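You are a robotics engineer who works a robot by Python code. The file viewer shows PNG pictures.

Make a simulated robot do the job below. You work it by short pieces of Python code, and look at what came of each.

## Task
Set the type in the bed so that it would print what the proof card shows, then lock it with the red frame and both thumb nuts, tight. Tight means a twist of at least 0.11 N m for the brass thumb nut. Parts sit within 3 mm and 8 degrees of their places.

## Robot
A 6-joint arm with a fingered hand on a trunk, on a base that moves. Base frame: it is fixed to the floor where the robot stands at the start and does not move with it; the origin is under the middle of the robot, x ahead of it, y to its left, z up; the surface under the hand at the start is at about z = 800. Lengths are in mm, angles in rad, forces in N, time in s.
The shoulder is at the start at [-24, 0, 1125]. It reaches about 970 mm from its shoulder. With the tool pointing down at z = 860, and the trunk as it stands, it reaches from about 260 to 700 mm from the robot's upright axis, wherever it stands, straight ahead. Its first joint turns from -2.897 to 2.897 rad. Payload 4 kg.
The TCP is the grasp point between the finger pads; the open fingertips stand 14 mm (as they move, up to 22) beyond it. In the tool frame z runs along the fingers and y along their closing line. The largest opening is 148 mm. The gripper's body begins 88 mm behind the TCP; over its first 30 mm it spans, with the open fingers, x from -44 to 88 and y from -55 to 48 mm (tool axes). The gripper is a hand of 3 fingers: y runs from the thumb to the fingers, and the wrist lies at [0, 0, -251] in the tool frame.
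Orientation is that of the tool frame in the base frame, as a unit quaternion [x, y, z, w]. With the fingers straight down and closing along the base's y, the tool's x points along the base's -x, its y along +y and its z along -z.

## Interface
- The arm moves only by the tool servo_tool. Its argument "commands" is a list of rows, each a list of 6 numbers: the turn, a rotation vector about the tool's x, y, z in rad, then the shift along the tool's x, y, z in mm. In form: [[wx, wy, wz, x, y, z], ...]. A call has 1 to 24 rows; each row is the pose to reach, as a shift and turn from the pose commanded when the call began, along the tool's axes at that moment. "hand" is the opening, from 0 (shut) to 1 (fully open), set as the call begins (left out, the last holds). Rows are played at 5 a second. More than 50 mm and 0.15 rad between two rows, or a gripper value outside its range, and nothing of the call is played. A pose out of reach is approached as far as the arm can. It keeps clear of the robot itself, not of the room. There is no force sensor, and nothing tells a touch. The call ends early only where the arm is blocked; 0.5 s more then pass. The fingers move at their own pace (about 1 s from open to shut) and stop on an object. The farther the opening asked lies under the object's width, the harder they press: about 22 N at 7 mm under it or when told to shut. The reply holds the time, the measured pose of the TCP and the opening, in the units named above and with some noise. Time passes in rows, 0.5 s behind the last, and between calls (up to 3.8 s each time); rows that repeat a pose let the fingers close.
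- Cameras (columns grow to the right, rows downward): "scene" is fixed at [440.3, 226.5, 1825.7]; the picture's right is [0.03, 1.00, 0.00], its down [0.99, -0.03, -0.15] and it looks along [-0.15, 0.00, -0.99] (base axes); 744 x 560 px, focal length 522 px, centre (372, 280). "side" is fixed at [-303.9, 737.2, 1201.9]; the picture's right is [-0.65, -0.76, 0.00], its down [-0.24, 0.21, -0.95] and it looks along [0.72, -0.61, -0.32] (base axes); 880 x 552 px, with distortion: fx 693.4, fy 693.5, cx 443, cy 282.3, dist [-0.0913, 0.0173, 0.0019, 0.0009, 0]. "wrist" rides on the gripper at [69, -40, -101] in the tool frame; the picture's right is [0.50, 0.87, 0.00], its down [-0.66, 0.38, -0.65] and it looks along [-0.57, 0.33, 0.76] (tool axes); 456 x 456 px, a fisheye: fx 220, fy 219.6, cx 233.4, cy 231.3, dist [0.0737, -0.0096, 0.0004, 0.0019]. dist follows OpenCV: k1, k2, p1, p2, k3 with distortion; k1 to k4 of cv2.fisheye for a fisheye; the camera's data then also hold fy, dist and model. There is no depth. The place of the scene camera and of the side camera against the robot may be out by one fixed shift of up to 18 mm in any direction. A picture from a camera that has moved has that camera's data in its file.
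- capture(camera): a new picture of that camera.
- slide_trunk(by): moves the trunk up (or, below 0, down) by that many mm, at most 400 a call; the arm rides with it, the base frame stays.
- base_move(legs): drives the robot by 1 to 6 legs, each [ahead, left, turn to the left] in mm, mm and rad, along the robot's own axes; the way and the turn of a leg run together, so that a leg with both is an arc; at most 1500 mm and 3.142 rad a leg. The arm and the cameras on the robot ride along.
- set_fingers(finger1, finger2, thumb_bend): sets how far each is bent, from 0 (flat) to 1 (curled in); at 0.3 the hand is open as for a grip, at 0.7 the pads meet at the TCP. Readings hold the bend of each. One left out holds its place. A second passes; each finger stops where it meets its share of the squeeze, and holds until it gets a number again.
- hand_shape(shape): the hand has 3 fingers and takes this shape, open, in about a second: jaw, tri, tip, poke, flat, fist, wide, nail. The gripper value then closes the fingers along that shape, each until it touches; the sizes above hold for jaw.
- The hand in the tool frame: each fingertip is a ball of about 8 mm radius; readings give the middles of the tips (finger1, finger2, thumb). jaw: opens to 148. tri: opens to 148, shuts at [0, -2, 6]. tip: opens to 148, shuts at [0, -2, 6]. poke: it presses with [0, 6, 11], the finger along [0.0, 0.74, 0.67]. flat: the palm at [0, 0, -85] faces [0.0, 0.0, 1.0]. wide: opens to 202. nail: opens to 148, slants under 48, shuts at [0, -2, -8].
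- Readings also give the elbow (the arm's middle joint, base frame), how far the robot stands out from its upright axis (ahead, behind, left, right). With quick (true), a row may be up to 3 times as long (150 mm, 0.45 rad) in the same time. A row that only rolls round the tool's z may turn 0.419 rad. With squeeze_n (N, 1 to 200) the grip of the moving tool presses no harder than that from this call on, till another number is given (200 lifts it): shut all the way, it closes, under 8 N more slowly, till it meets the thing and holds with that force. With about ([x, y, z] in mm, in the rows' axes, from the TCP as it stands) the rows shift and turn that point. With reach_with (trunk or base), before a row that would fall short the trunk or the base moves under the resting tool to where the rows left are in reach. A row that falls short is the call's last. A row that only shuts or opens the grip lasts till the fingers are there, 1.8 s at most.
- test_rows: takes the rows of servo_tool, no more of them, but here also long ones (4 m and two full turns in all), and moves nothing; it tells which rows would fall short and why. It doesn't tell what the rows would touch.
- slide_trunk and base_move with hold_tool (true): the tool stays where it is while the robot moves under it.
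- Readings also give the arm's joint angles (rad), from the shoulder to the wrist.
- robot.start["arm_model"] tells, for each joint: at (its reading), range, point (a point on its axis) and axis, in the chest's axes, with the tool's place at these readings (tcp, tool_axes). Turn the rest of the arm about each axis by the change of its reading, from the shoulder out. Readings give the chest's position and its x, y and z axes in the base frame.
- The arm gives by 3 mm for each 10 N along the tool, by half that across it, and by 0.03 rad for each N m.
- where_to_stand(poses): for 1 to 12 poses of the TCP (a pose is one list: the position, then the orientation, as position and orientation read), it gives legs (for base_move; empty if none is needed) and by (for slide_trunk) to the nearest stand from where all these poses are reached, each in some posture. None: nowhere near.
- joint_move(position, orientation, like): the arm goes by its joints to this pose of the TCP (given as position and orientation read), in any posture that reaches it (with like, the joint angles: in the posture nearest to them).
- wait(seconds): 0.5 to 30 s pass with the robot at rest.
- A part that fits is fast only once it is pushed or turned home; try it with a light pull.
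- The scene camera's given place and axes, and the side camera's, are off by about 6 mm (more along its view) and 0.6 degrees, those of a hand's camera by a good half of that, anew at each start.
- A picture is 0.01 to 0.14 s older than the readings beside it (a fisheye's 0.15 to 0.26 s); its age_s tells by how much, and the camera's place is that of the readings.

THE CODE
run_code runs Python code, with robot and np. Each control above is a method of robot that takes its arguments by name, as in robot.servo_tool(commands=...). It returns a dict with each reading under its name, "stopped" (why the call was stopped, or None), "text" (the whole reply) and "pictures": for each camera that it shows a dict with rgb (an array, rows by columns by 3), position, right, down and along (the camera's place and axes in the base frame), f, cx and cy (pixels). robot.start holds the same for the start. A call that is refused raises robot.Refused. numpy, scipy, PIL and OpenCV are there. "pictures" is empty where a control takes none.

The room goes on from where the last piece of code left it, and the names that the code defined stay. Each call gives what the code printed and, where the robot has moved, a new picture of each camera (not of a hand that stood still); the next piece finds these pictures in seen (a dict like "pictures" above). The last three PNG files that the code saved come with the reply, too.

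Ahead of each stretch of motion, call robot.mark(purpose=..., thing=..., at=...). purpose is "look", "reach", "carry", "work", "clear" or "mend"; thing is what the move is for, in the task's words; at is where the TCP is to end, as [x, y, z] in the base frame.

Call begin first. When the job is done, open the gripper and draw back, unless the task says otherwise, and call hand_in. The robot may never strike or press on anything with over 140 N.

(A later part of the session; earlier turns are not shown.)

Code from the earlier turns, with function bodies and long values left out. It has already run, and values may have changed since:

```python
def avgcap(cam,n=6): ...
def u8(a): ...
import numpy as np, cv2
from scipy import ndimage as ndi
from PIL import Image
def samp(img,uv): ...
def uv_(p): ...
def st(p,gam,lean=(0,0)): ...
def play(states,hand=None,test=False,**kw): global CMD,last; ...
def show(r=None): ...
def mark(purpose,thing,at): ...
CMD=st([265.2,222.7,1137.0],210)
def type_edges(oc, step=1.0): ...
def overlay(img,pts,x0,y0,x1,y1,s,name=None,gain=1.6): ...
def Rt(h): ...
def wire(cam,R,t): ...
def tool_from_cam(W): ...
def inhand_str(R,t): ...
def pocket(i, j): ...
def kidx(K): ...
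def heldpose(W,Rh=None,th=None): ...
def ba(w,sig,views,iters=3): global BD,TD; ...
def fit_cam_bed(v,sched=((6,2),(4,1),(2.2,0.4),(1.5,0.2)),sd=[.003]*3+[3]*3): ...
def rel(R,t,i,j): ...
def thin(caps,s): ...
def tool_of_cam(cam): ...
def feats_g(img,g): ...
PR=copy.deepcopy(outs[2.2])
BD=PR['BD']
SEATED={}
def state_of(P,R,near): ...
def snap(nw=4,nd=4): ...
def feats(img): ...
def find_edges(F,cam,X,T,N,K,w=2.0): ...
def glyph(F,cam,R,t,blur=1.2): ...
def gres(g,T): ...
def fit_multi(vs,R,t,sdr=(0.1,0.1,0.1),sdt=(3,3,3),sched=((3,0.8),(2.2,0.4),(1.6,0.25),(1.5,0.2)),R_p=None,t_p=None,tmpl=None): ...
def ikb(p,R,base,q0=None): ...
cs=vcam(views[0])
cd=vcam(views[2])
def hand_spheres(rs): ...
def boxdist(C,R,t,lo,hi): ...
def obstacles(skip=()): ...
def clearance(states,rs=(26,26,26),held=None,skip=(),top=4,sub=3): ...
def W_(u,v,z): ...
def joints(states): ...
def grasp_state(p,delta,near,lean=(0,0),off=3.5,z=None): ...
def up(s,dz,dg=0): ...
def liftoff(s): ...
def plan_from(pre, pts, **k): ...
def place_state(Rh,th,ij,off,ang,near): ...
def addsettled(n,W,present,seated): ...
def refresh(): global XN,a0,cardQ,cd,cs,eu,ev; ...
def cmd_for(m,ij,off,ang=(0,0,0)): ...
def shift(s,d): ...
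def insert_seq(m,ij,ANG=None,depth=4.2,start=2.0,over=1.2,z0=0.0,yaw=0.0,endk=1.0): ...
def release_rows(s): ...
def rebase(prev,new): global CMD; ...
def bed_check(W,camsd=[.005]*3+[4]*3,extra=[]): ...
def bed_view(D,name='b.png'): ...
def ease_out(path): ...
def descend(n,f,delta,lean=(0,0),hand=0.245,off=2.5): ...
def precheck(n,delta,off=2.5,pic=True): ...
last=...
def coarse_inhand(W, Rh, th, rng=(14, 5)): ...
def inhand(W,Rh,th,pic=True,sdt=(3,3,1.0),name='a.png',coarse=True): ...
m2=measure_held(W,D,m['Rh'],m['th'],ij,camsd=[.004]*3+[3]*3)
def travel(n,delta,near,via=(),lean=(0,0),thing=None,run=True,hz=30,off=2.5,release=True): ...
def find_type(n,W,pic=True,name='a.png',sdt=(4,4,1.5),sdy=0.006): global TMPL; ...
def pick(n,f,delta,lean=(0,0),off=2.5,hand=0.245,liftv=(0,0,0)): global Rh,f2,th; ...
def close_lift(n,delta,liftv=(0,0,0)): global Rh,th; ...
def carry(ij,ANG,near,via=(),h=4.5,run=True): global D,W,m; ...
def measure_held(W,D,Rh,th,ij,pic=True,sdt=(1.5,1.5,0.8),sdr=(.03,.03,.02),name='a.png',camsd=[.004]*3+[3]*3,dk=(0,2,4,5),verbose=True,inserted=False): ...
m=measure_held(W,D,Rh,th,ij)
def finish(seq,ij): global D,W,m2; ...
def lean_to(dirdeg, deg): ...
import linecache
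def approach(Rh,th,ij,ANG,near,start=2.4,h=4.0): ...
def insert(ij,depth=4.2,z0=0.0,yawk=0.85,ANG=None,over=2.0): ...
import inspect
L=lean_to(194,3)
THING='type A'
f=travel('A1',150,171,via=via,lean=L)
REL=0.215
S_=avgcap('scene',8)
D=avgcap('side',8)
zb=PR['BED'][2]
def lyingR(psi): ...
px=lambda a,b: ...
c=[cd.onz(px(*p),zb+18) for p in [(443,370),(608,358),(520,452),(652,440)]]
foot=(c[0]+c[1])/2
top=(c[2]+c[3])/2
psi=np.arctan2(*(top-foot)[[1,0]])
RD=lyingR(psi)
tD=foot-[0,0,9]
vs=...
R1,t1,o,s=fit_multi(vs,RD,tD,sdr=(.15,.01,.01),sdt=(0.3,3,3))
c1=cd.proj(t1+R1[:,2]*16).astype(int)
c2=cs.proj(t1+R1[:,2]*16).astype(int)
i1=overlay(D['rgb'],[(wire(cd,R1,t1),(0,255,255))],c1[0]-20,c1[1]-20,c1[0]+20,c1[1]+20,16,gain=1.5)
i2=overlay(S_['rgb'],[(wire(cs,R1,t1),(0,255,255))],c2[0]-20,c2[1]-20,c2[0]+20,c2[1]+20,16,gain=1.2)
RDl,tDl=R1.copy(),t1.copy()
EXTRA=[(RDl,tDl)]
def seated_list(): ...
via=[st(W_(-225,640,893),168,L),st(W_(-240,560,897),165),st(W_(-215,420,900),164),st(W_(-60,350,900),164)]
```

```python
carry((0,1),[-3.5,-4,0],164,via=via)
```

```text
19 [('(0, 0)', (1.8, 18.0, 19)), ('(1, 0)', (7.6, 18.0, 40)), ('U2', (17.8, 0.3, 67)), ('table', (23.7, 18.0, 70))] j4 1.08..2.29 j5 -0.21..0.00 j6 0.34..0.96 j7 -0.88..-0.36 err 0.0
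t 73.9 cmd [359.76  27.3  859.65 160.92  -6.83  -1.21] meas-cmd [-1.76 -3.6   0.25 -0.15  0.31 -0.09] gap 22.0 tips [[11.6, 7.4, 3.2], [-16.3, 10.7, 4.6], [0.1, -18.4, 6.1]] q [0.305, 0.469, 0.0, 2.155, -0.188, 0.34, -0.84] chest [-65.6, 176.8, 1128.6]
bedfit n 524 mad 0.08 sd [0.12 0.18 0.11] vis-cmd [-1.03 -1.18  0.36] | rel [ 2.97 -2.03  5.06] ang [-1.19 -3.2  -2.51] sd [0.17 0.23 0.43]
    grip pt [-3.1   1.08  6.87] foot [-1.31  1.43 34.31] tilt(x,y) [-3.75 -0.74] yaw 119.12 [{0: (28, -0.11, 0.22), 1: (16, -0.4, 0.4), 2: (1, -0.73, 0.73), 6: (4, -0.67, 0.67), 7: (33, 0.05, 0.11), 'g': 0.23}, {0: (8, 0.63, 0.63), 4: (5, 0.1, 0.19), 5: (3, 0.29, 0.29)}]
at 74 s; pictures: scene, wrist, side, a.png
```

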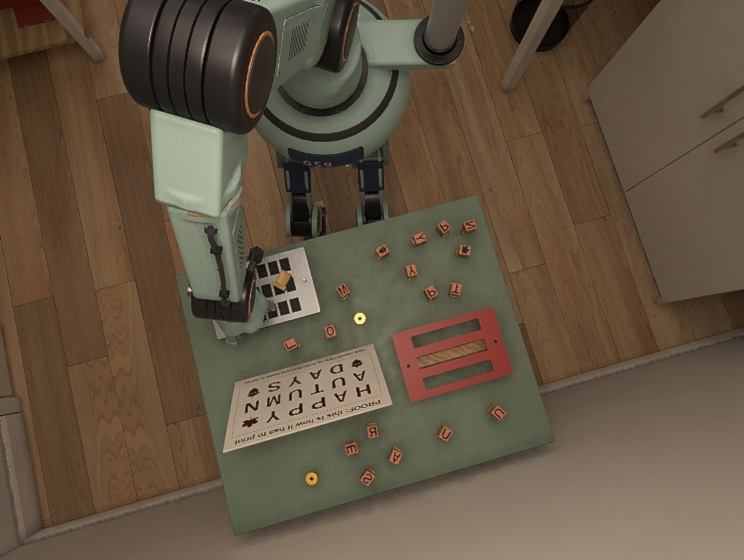

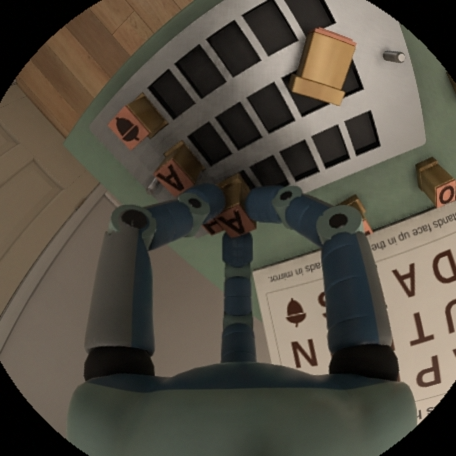

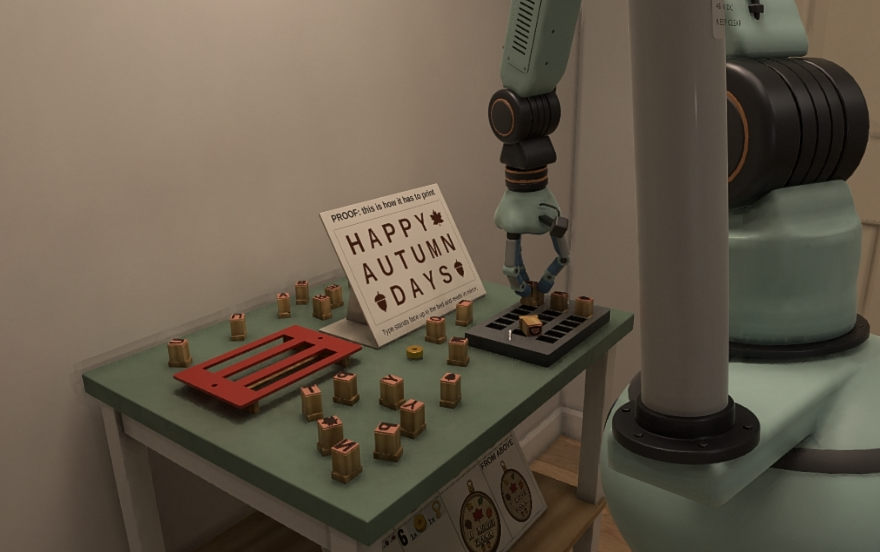

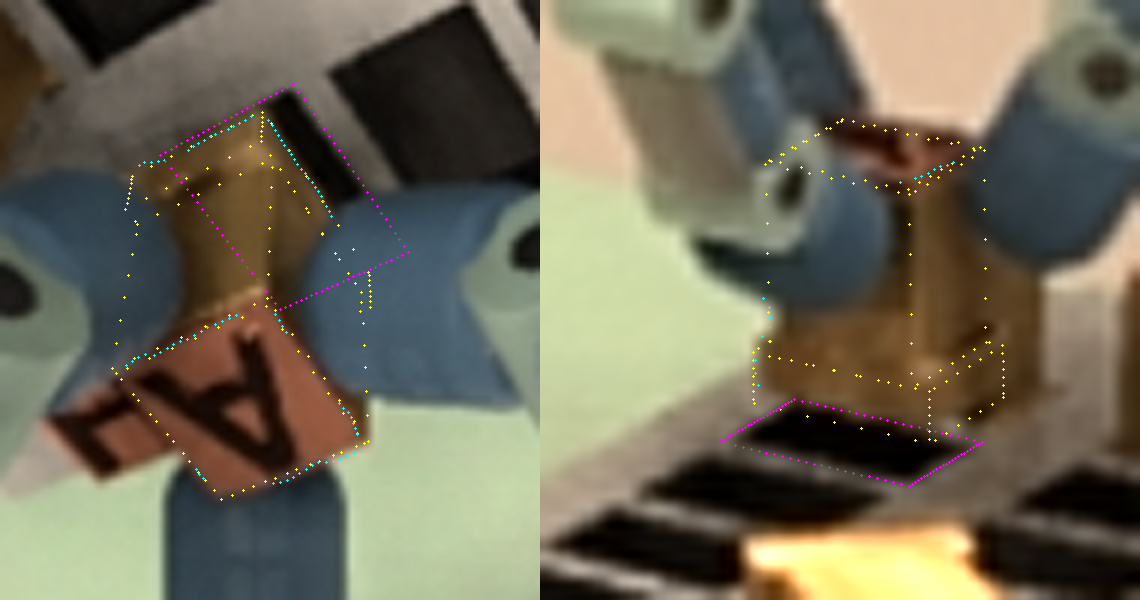

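```python
src=inspect.getsource(measure_held).replace("rim(cd,(4,99),-1,2.5)","rim(cd,(dm,99),-1,2.5)").replace("inserted=False):","inserted=False,dm=4):")
def defsrc(src,name):
    fn='gen_%s.py'%name; open(fn,'w').write(src); linecache.checkcache(fn); exec(compile(src,fn,'exec'),globals())
defsrc(src,'measure_held')
W,D=snap(8,10)
for kw in [dict(),dict(sdt=(2,2,2),sdr=(.05,.05,.04)),dict(sdt=(2,2,2),sdr=(.05,.05,.04),dm=1.5,dk=(0,2,4,5,7))]:
    mm=measure_held(W,D,m['Rh'],m['th']-[0,0,0.8],(0,1),**kw)
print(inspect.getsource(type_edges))
```

```text
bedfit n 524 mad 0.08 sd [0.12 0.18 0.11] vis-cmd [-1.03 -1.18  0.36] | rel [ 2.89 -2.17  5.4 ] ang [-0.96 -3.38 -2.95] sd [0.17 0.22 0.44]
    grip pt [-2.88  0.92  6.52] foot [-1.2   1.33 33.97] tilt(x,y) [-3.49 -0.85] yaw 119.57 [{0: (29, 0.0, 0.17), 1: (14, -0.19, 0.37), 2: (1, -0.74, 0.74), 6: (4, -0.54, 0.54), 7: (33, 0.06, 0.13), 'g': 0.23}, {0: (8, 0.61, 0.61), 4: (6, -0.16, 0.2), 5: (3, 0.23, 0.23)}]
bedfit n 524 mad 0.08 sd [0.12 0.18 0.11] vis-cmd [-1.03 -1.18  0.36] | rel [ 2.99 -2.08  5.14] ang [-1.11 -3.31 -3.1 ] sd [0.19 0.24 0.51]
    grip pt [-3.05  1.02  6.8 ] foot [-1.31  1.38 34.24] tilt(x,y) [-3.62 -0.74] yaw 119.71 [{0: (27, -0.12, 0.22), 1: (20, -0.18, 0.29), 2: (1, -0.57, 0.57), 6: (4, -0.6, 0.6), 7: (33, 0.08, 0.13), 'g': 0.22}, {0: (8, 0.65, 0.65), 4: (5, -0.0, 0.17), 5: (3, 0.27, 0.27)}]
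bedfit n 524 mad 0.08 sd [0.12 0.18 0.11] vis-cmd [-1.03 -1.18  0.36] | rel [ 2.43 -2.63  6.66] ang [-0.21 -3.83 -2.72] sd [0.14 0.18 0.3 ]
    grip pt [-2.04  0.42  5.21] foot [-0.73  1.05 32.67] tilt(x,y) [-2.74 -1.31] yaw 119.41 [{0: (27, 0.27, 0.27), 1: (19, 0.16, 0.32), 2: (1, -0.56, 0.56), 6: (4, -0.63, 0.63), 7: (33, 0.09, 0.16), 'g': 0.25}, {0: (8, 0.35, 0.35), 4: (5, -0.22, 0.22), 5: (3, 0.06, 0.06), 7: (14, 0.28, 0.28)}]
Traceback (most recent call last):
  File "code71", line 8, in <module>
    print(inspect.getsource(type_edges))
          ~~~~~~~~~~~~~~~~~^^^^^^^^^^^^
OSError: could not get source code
at 74 s; pictures: a.png
```

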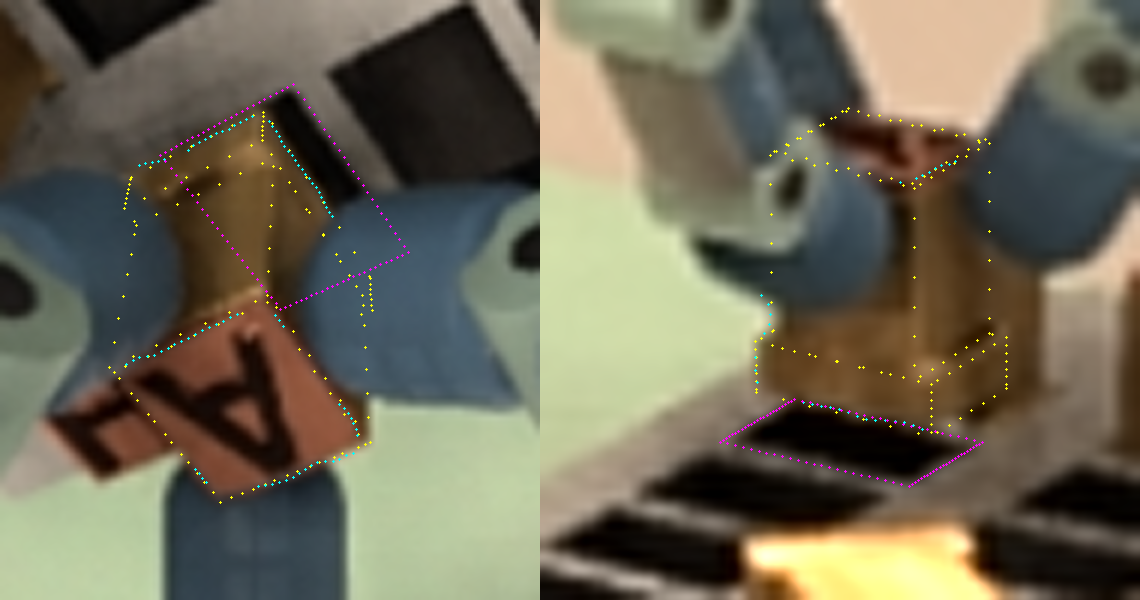

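```python
m=mm; ij=(0,1)
MK=dict(sdt=(2,2,1.2),sdr=(.04,.04,.03),dm=1.5,dk=(0,2,4,5,7))
def closer(ij,ANG,h=3.0,s=(2.0,2.2)):
    global m,W,D
    A=np.array(ANG,float); d=np.array([np.sign(A[1]),-np.sign(A[0]),0]); o=-d*np.r_[s,0]+[0,0,h]
    c=cmd_for(m,ij,o,A); play([c+(CMD-c)*0.1,c]); show(); W,D=snap(6,8); m=measure_held(W,D,m['Rh'],m['th'],ij,**MK)
closer(ij,[-3.4,-3.8,-0.3])
```

```text
t 74.7 cmd [361.66  28.2  855.95 163.42  -7.53   1.68] meas-cmd [ 0.24 -1.7   0.85 -0.29  0.16 -0.23] gap 22.0 tips [[11.8, 6.7, 3.7], [-16.3, 10.7, 4.6], [0.1, -18.4, 6.1]] q [0.283, 0.494, 0.0, 2.114, -0.234, 0.407, -0.822] chest [-65.8, 176.7, 1128.6]
bedfit n 507 mad 0.09 sd [0.12 0.19 0.12] vis-cmd [-0.97 -0.35  1.1 ] | rel [ 1.14 -2.13  4.15] ang [-3.11 -4.18 -0.28] sd [0.13 0.22 0.26]
    grip pt [-1.73  0.22  4.75] foot [-0.4   0.77 32.21] tilt(x,y) [-2.77 -1.15] yaw 119.05 [{0: (30, 0.26, 0.26), 1: (25, 0.47, 0.47), 2: (1, -0.57, 0.57), 6: (19, 0.07, 0.21), 7: (21, 0.06, 0.1), 'g': 0.22}, {0: (6, 0.07, 0.11), 4: (5, -0.45, 0.45), 5: (3, -0.14, 0.14), 7: (20, 0.3, 0.3)}]
at 75 s; pictures: scene, wrist, side, a.png
```

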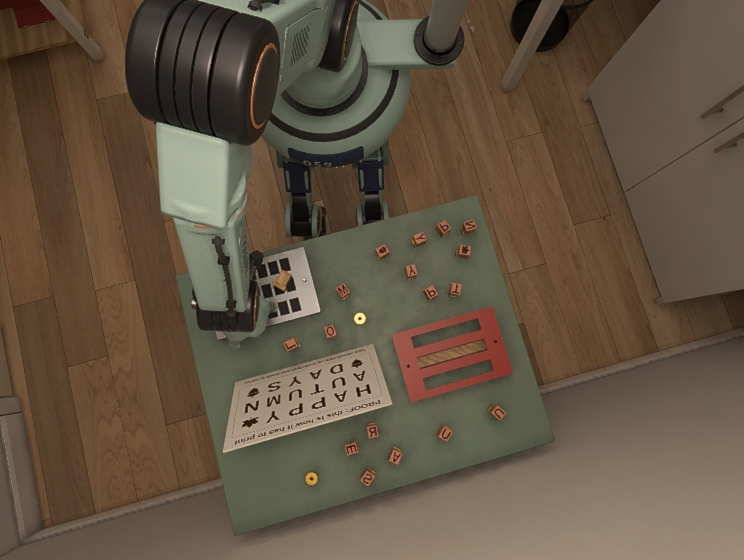

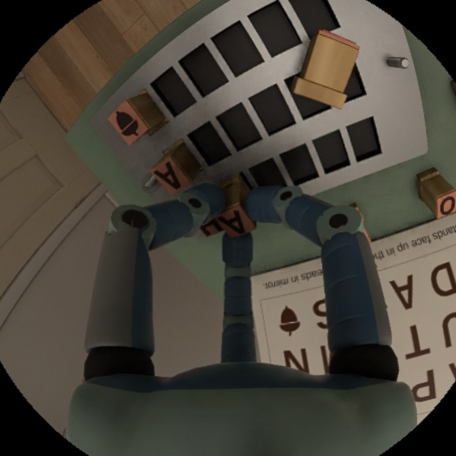

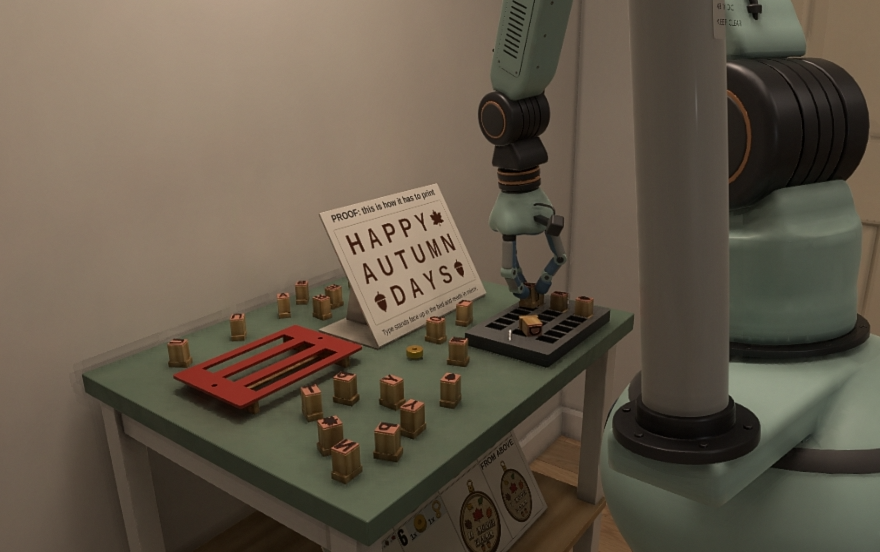

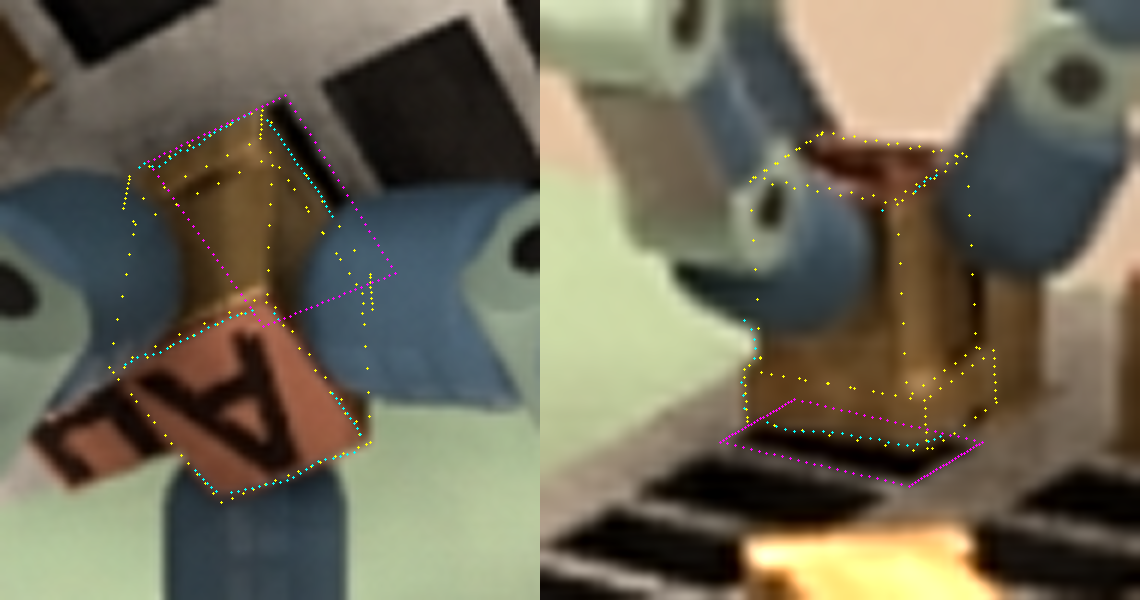

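```python
ok=insert(ij,depth=4.0)
```

```text
j4 2.10..2.11 j5 -0.26..-0.25 j6 0.40..0.41 j7 -0.81..-0.79 err 0.0
t 76.8 cmd [363.66  30.19 847.8  163.66  -7.53   1.66] meas-cmd [-1.66 -1.59  3.2   0.09  0.22 -0.4 ] gap 20.6 tips [[10.6, 6.5, 3.1], [-16.2, 9.0, 5.0], [0.4, -18.7, 6.3]] q [0.278, 0.51, 0.0, 2.11, -0.248, 0.393, -0.81] chest [-65.9, 176.8, 1128.6]
bedfit n 496 mad 0.09 sd [0.11 0.18 0.12] vis-cmd [-0.51 -0.53  3.21] | rel [ 0.01  1.32 -2.28] ang [-1.58 -0.64 -0.69] sd [0.85 0.79 0.8 ]
    grip pt [-3.16 -0.69  5.24] foot [-0.82  1.4  32.56] tilt(x,y) [-4.86 -4.35] yaw 120.21 [{0: (35, -0.1, 0.12), 1: (15, 0.27, 0.29), 'g': 0.2}, {0: (5, -0.56, 0.57), 4: (5, -0.79, 0.79), 5: (1, 0.24, 0.24)}]
depth 2.3 arm pushed up by 2.1
at 77 s; pictures: scene, wrist, side, c.png
```

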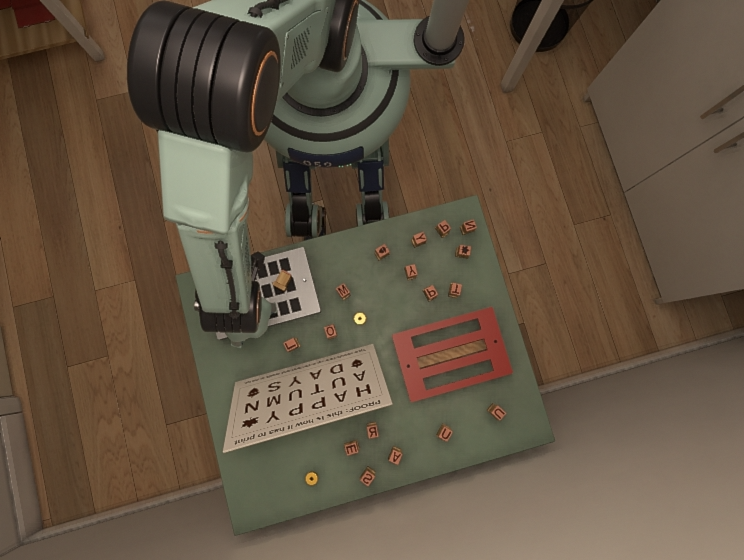

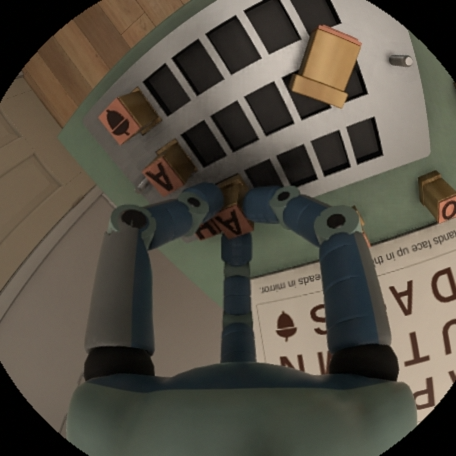

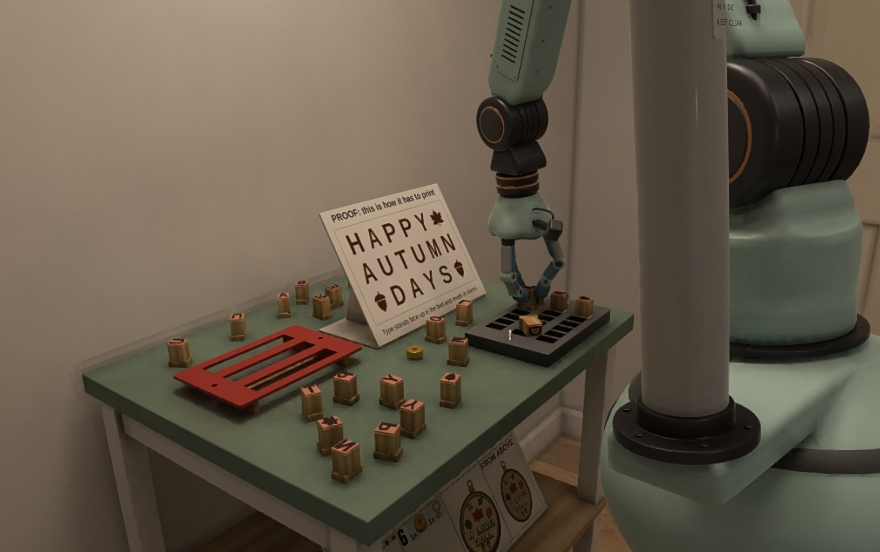

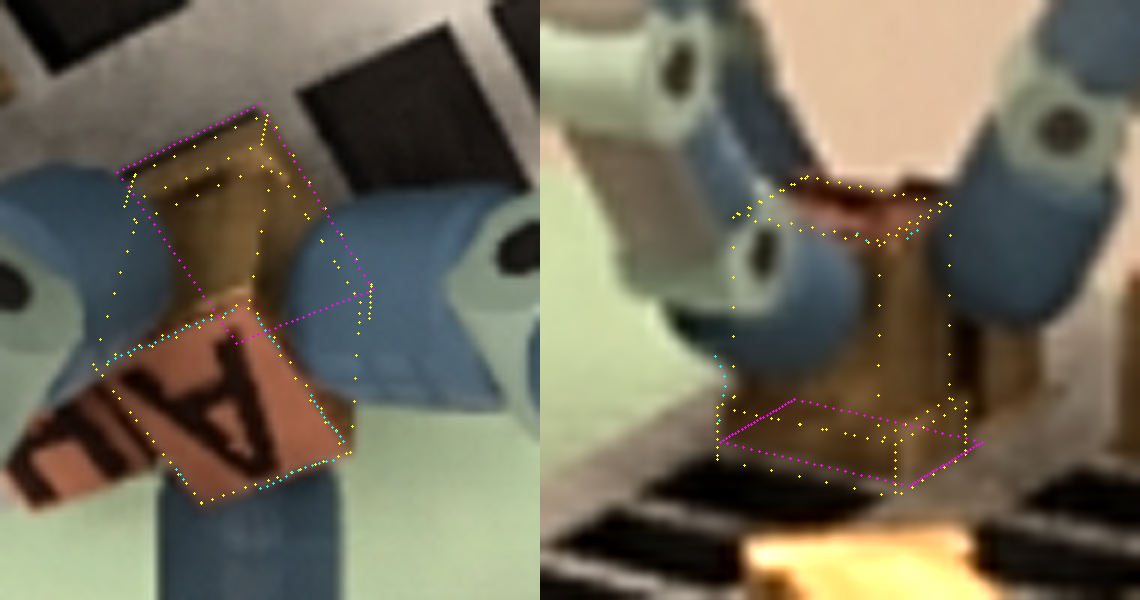

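```python
W,D=snap(12,24)
mm=measure_held(W,D,m2['Rh'],m2['th'],ij,inserted=True,name='c.png')
c=cd.proj(pocket(*ij)+[0,0,12]).astype(int)
i1=overlay(D['rgb'],[],c[0]-22,c[1]-20,c[0]+22,c[1]+20,18,gain=3)
i2=overlay(W['rgb'],[],205,165,265,225,12,gain=3)
Image.fromarray(np.hstack([i1,i2])).save('a.png')
B=Rt(PR['BED'][3])
ims=[]
for dz in (0,-2,-4):
    ims.append(overlay(D['rgb'],[(wire(cd,B,pocket(*ij)+B@[-0.3,0.4,dz])[::2],(0,255,255))],c[0]-16,c[1]-20,c[0]+16,c[1]+20,15,gain=3))
Image.fromarray(np.hstack(ims)).save('b.png')
```

```text
bedfit n 496 mad 0.09 sd [0.11 0.18 0.12] vis-cmd [-0.51 -0.53  3.21] | rel [-0.02  1.89 -2.62] ang [-1.01 -0.29 -0.55] sd [0.88 0.78 0.78]
    grip pt [-3.39 -0.47  5.57] foot [-1.05  1.94 32.86] tilt(x,y) [-4.87 -5.02] yaw 120.14 [{0: (35, -0.16, 0.17), 1: (14, 0.33, 0.4), 'g': 0.2}, {0: (7, -0.65, 0.78), 4: (5, -0.67, 0.67), 5: (1, 0.53, 0.53)}]
at 77 s; pictures: c.png, a.png, b.png
```

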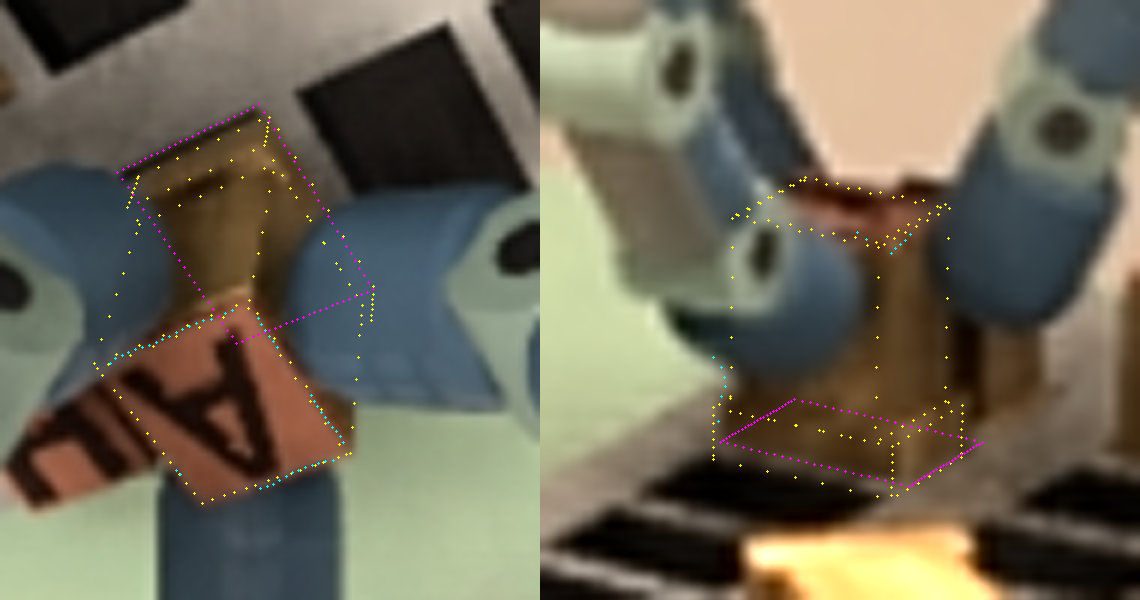

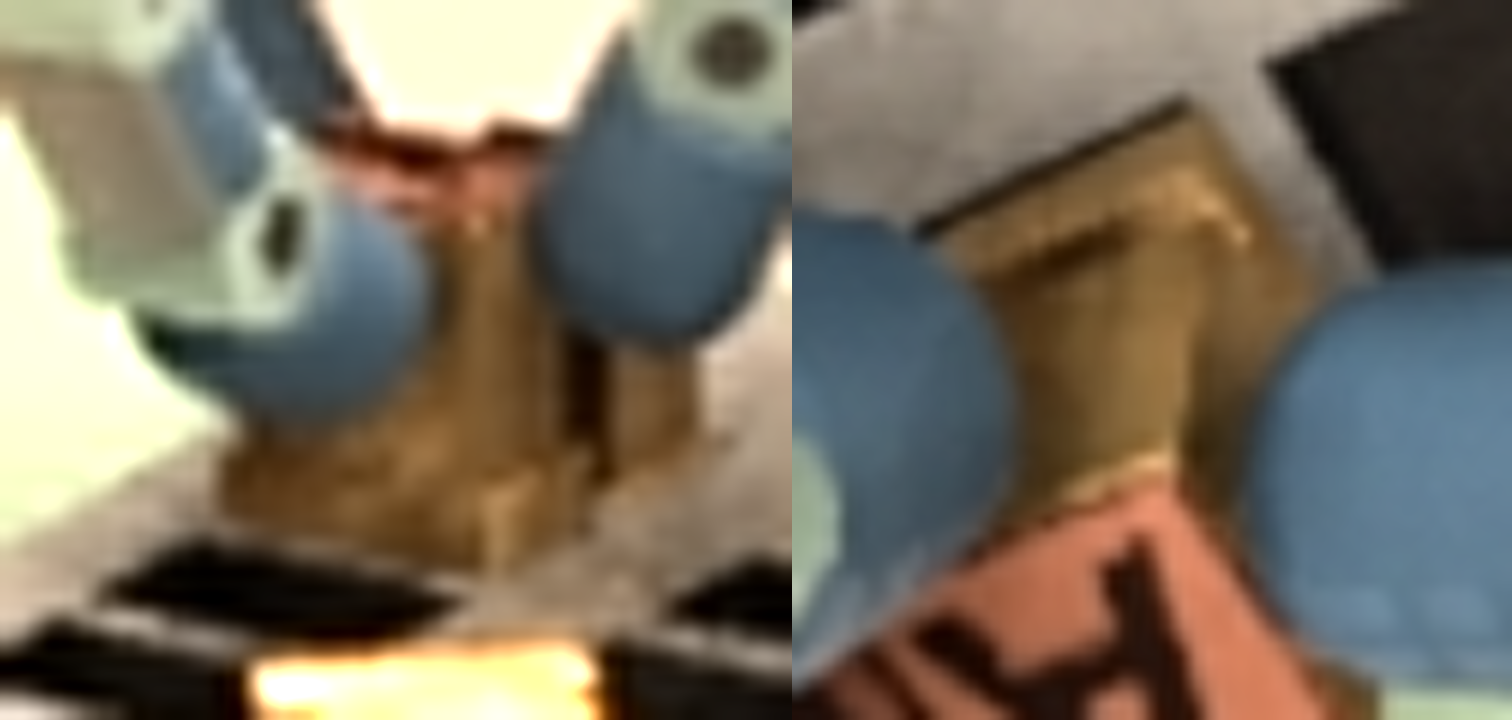

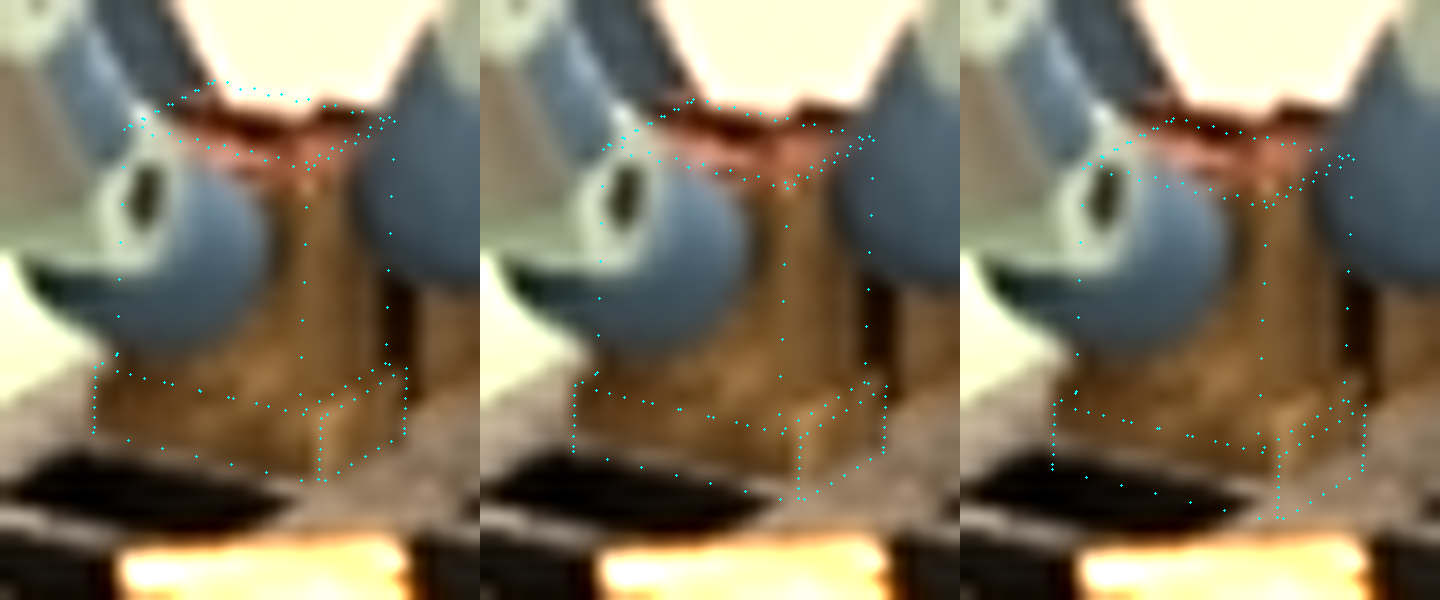

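```python
def pocket_rect(W,cw,ij,name='a.png',gain=2.6,sc=24,ret=False):
    B=Rt(PR['BED'][3]); pc=pocket(*ij); us=np.arange(-16,16,1/sc); vs_=np.arange(18,-18,-1/sc); U,V=np.meshgrid(us,vs_)
    X=np.stack([U,V,U*0],-1)@B.T+pc; uv=cw.proj(X); im=np.stack([ndi.map_coordinates(W['rgb'][...,c].astype(float),[uv[...,1],uv[...,0]],order=3) for c in range(3)],-1)*gain
    im=u8(im); k=(np.arange(im.shape[0])%12<3)[:,None]; k2=(np.arange(im.shape[1])%12<3)[None]
    im[(np.abs(np.abs(U)-BD[0])<0.5/sc+1e-6)&k]=(255,0,255); im[(np.abs(np.abs(V)-BD[1])<0.5/sc+1e-6)&k2]=(255,0,255)
    if ret: return im
    Image.fromarray(im).save(name)
cw=mm['cw']; Image.fromarray(np.hstack([pocket_rect(W,cw,ij,ret=True),pocket_rect(W,cw,(0,3),ret=True,gain=1.5)])).save('a.png')
for u in (-6,-2,2,6):
    v=np.arange(-15.5,-9.9,0.5); X=np.c_[v*0+u,v,v*0]@B.T+pocket(*ij); print(u,np.round(samp(W['rgb'].astype(float),cw.proj(X))[:,0]).astype(int))
print(v,BD)
```

```text
-6 [52 52 52 47 37 27 24 34 41 43 45 47]
-2 [48 47 45 41 32 20 21 28 35 38 40 41]
2 [46 45 42 36 27 21 19 27 34 38 39 41]
6 [42 43 42 37 30 21 20 28 33 35 36 36]
[-15.5 -15.  -14.5 -14.  -13.5 -13.  -12.5 -12.  -11.5 -11.  -10.5 -10. ] [ 9.38 13.45 22.58 39.96 99.97 65.03]
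at 77 s; pictures: a.png
```

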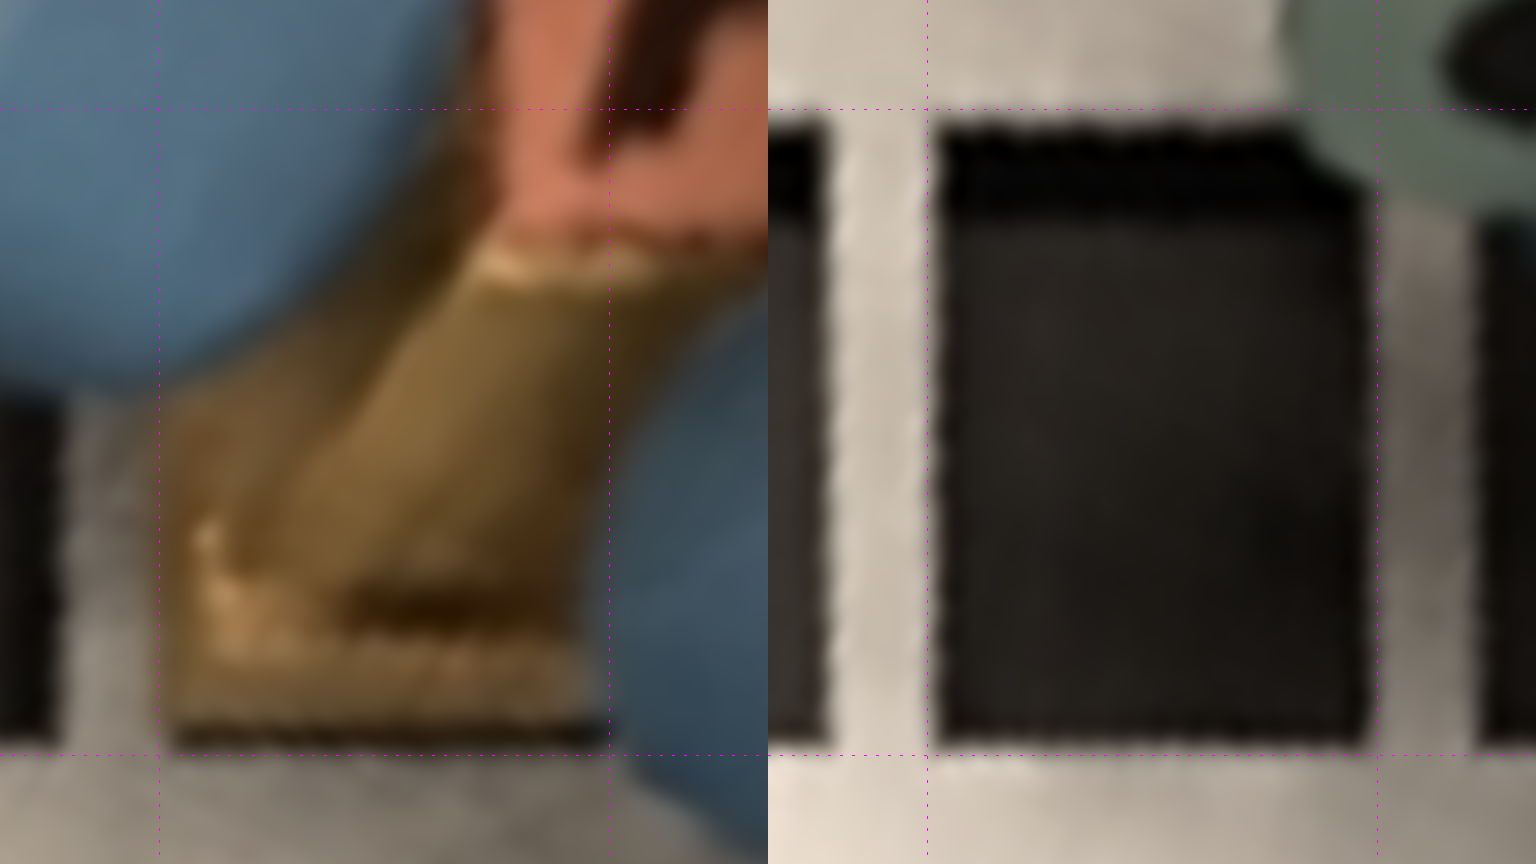

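```python
Image.fromarray(np.hstack([pocket_rect(W,cw,(1,0),ret=True,gain=2.2),pocket_rect(W,cw,(2,0),ret=True,gain=2.2)])).save('a.png')
print(last['text'])
print(clearance([state_of(mm['P'],mm['R'],CMD[3])],rs=(12.4,18.5,18.7),top=4))
for k,t in enumerate(last['fingertips']): print(k,(mm['P']+mm['R']@np.array(t)-pocket(*ij))@B)
```

```text
clock: 76.8
position: [362.0, 28.6, 851.0]
orientation: [0.392, 0.918, -0.063, 0.015]
finger_gap: 20.6
shape: jaw
bend: [0.69, 0.65, 0.65]
fingertips: [[10.6, 6.5, 3.1], [-16.2, 9.0, 5.0], [0.4, -18.7, 6.3]]
joint angles: [0.278, 0.51, 0.0, 2.11, -0.248, 0.393, -0.81]
elbow: [208.9, 117.3, 1402.2]
joints allow a turn about the tool's z of: [3.84, -2.094]
trunk travel left (down, up): [-275.0, 42.0]
robot x, y, heading: [-10.3, 176.0, -0.002]
stands out: [437.0, 278.0, 334.0, 260.0]
chest position: [-65.9, 176.8, 1128.6]
chest axes: [[0.9913, -0.0015, -0.1319], [0.0016, 1.0, 0.0001], [0.1319, -0.0003, 0.9913]]
[('(0, 0)', (1.0, 0.0, 38)), ('(1, 0)', (2.6, 0.0, 41)), ('bed', (14.6, 0.0, 0)), ('(2, 0)', (33.9, 0.0, 43))]
0 [-15.95   1.62  25.46]
1 [ 6.25 16.95 25.48]
2 [  5.52 -15.36  25.77]
at 77 s; pictures: a.png
```

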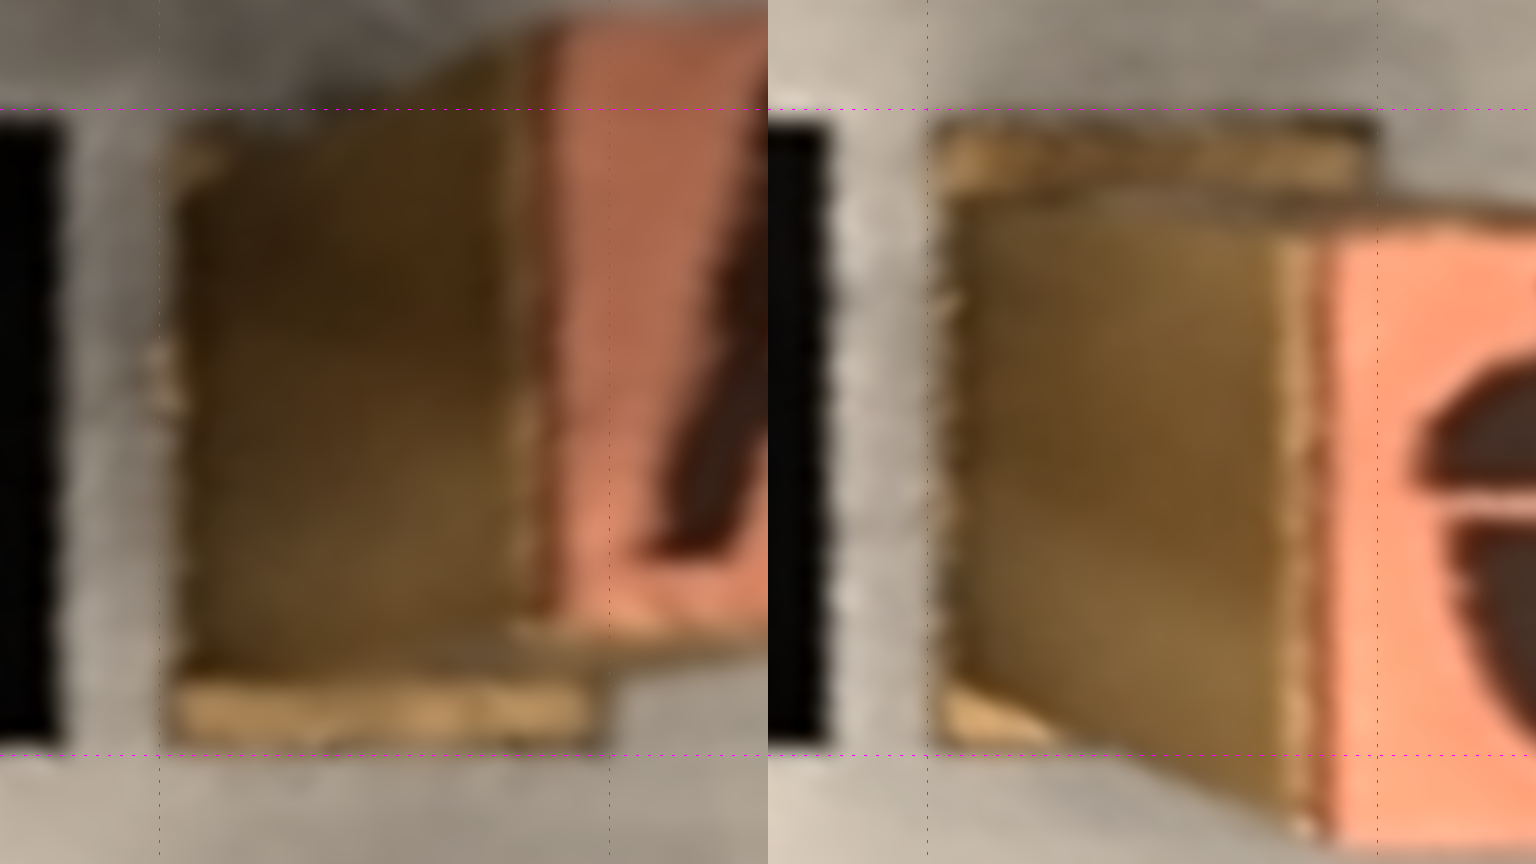

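```python
def nudge(seq,ij):
    global m2,W,D
    B=Rt(PR['BED'][3]); c=CMD.copy(); play([c+np.r_[B@np.array(o,float),0,0,0] for o in seq]); show()
    W,D=snap(6,8); m2=measure_held(W,D,m2['Rh'],m2['th'],ij,inserted=True,name='c.png'); pocket_rect(W,m2['cw'],ij,'b.png')
    lagz=(m2['P']-m2['cmd'][:3])[2]-(m['P']-m['cmd'][:3])[2]; print('depth',round(-m2['e'][2],1),'arm pushed up by',round(lagz,1))
mark('mend',THING,CMD)
nudge([(0.2,-0.2,2.2),(0.8,-0.8,2.6),(0.9,-0.9,1.3),(0.9,-0.9,0),(0.9,-0.9,-0.1)],ij)
```

```text
t 77.9 cmd [363.    29.09 847.7  163.66  -7.53   1.66] meas-cmd [-1.8  -1.49  2.4   0.09  0.32 -0.45] gap 20.4 tips [[11.7, 5.8, 4.5], [-16.2, 9.0, 5.0], [-0.1, -18.5, 6.1]] q [0.279, 0.511, 0.0, 2.11, -0.248, 0.389, -0.812] chest [-66.0, 176.8, 1128.6]
bedfit n 486 mad 0.09 sd [0.11 0.18 0.12] vis-cmd [-0.56 -0.33  2.43] | rel [ 0.22  0.78 -2.71] ang [-1.31 -0.08 -1.66] sd [0.9  0.7  0.74]
    grip pt [-3.13 -0.43  4.75] foot [-0.62  1.88 32.04] tilt(x,y) [-5.23 -4.82] yaw 121.18 [{0: (40, -0.15, 0.15), 1: (14, -0.04, 0.3), 'g': 0.18}, {0: (8, 0.21, 0.21), 4: (2, -0.11, 0.11), 5: (1, -0.08, 0.08)}]
depth 2.7 arm pushed up by 1.3
at 78 s; pictures: scene, wrist, side, c.png, b.png
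```

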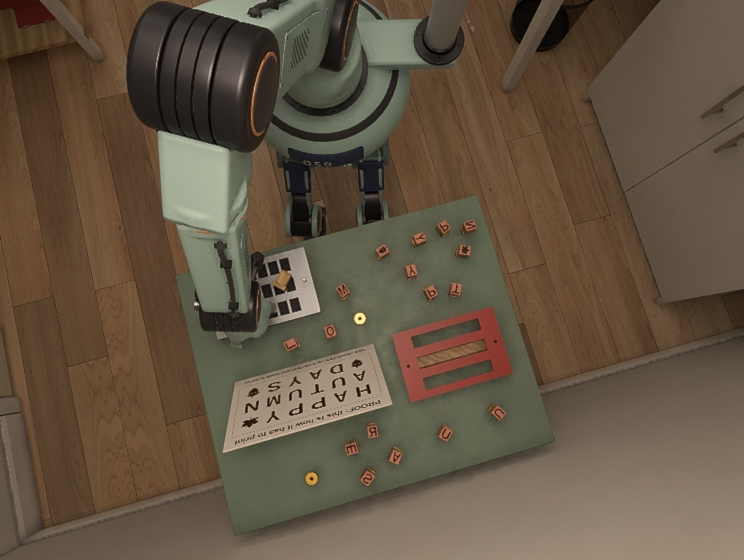

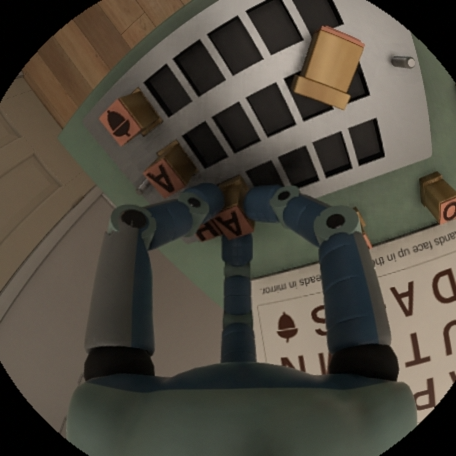

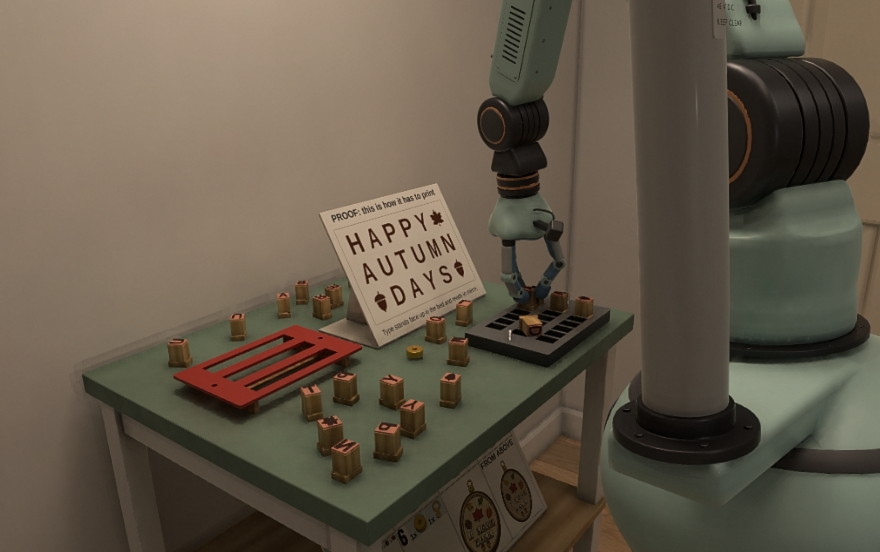

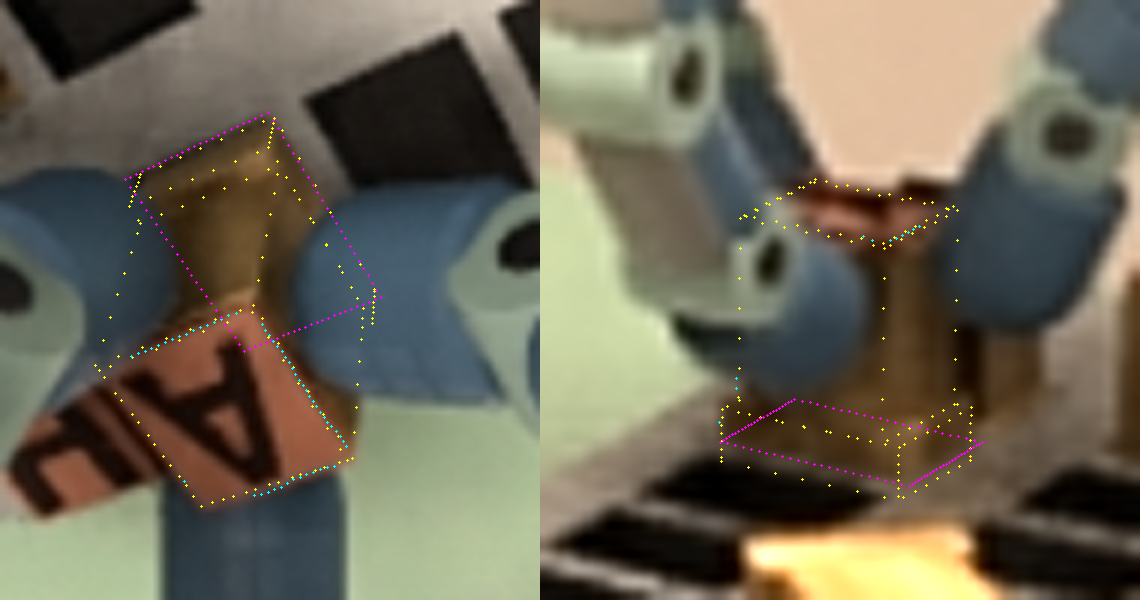

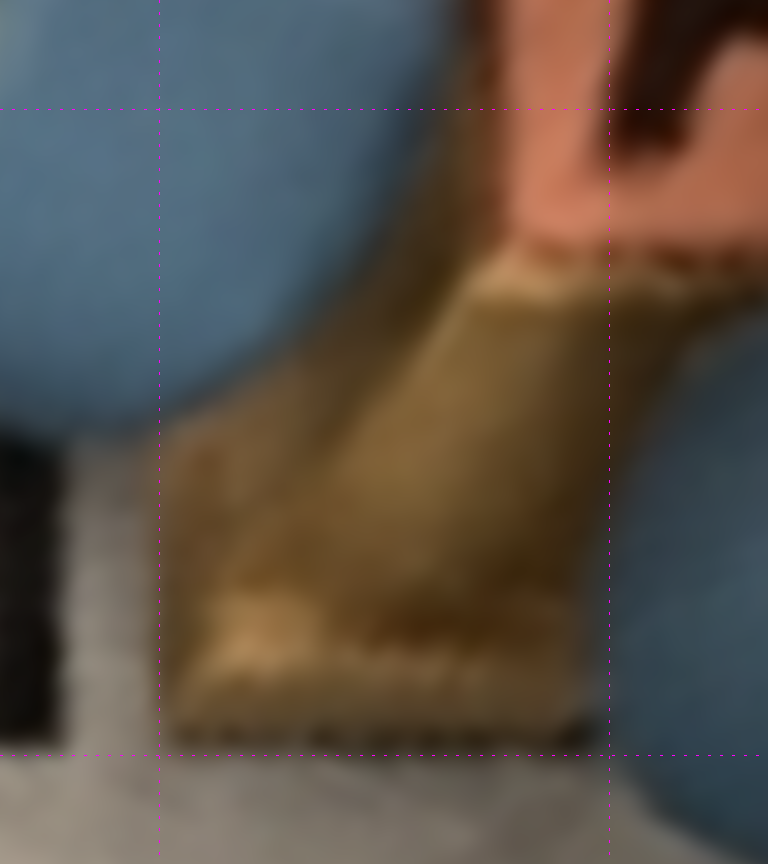

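```python
def release(ij,name,hand=None,dz=0.0):
    global W,D,m3
    mark('clear',THING,up(CMD,30)); play([up(CMD,dz)],hand=REL if hand is None else hand); show()
    W,D=snap(5,8); B=Rt(PR['BED'][3]); P,R=tool_from_cam(W); P=P+(m2['P']-tool_from_cam(m2W)[0])*0
    m3=measure_held(W,D,m2['R'].T@B,m2['R'].T@(pocket(*ij)-[0,0,7]-m2['P']),ij,inserted=True,name='c.png')
    ok=m3['e'][2]<-6; print('seated' if ok else 'NOT SEATED',m3['e'])
    if ok: SEATED[ij]=name
    return ok
m2W=W
release(ij,'A')
```

```text
t 79.1 cmd [363.    29.09 847.7  163.66  -7.53   1.66] meas-cmd [-1.   -1.59  0.4  -0.06  0.26 -0.29] gap 31.2 tips [[18.7, 11.0, 5.3], [-21.4, 12.0, 6.1], [-0.6, -24.3, 5.7]] q [0.279, 0.517, 0.0, 2.11, -0.246, 0.386, -0.813] chest [-65.6, 176.8, 1128.6]
bedfit n 468 mad 0.10 sd [0.11 0.18 0.12] vis-cmd [-0.27 -0.18  0.12] | rel [ 0.74  0.25 -9.17] ang [-0.29 -0.31  0.31] sd [0.83 0.83 0.74]
    grip pt [-2.57 -1.39  8.98] foot [-0.48  1.3  36.27] tilt(x,y) [-4.36 -5.61] yaw 119.38 [{0: (40, 0.1, 0.17), 1: (21, -0.17, 0.21), 'g': 0.15}, {0: (15, -0.09, 0.14)}]
seated [ 0.74  0.25 -9.17]
at 79 s; pictures: scene, wrist, side, c.png
```

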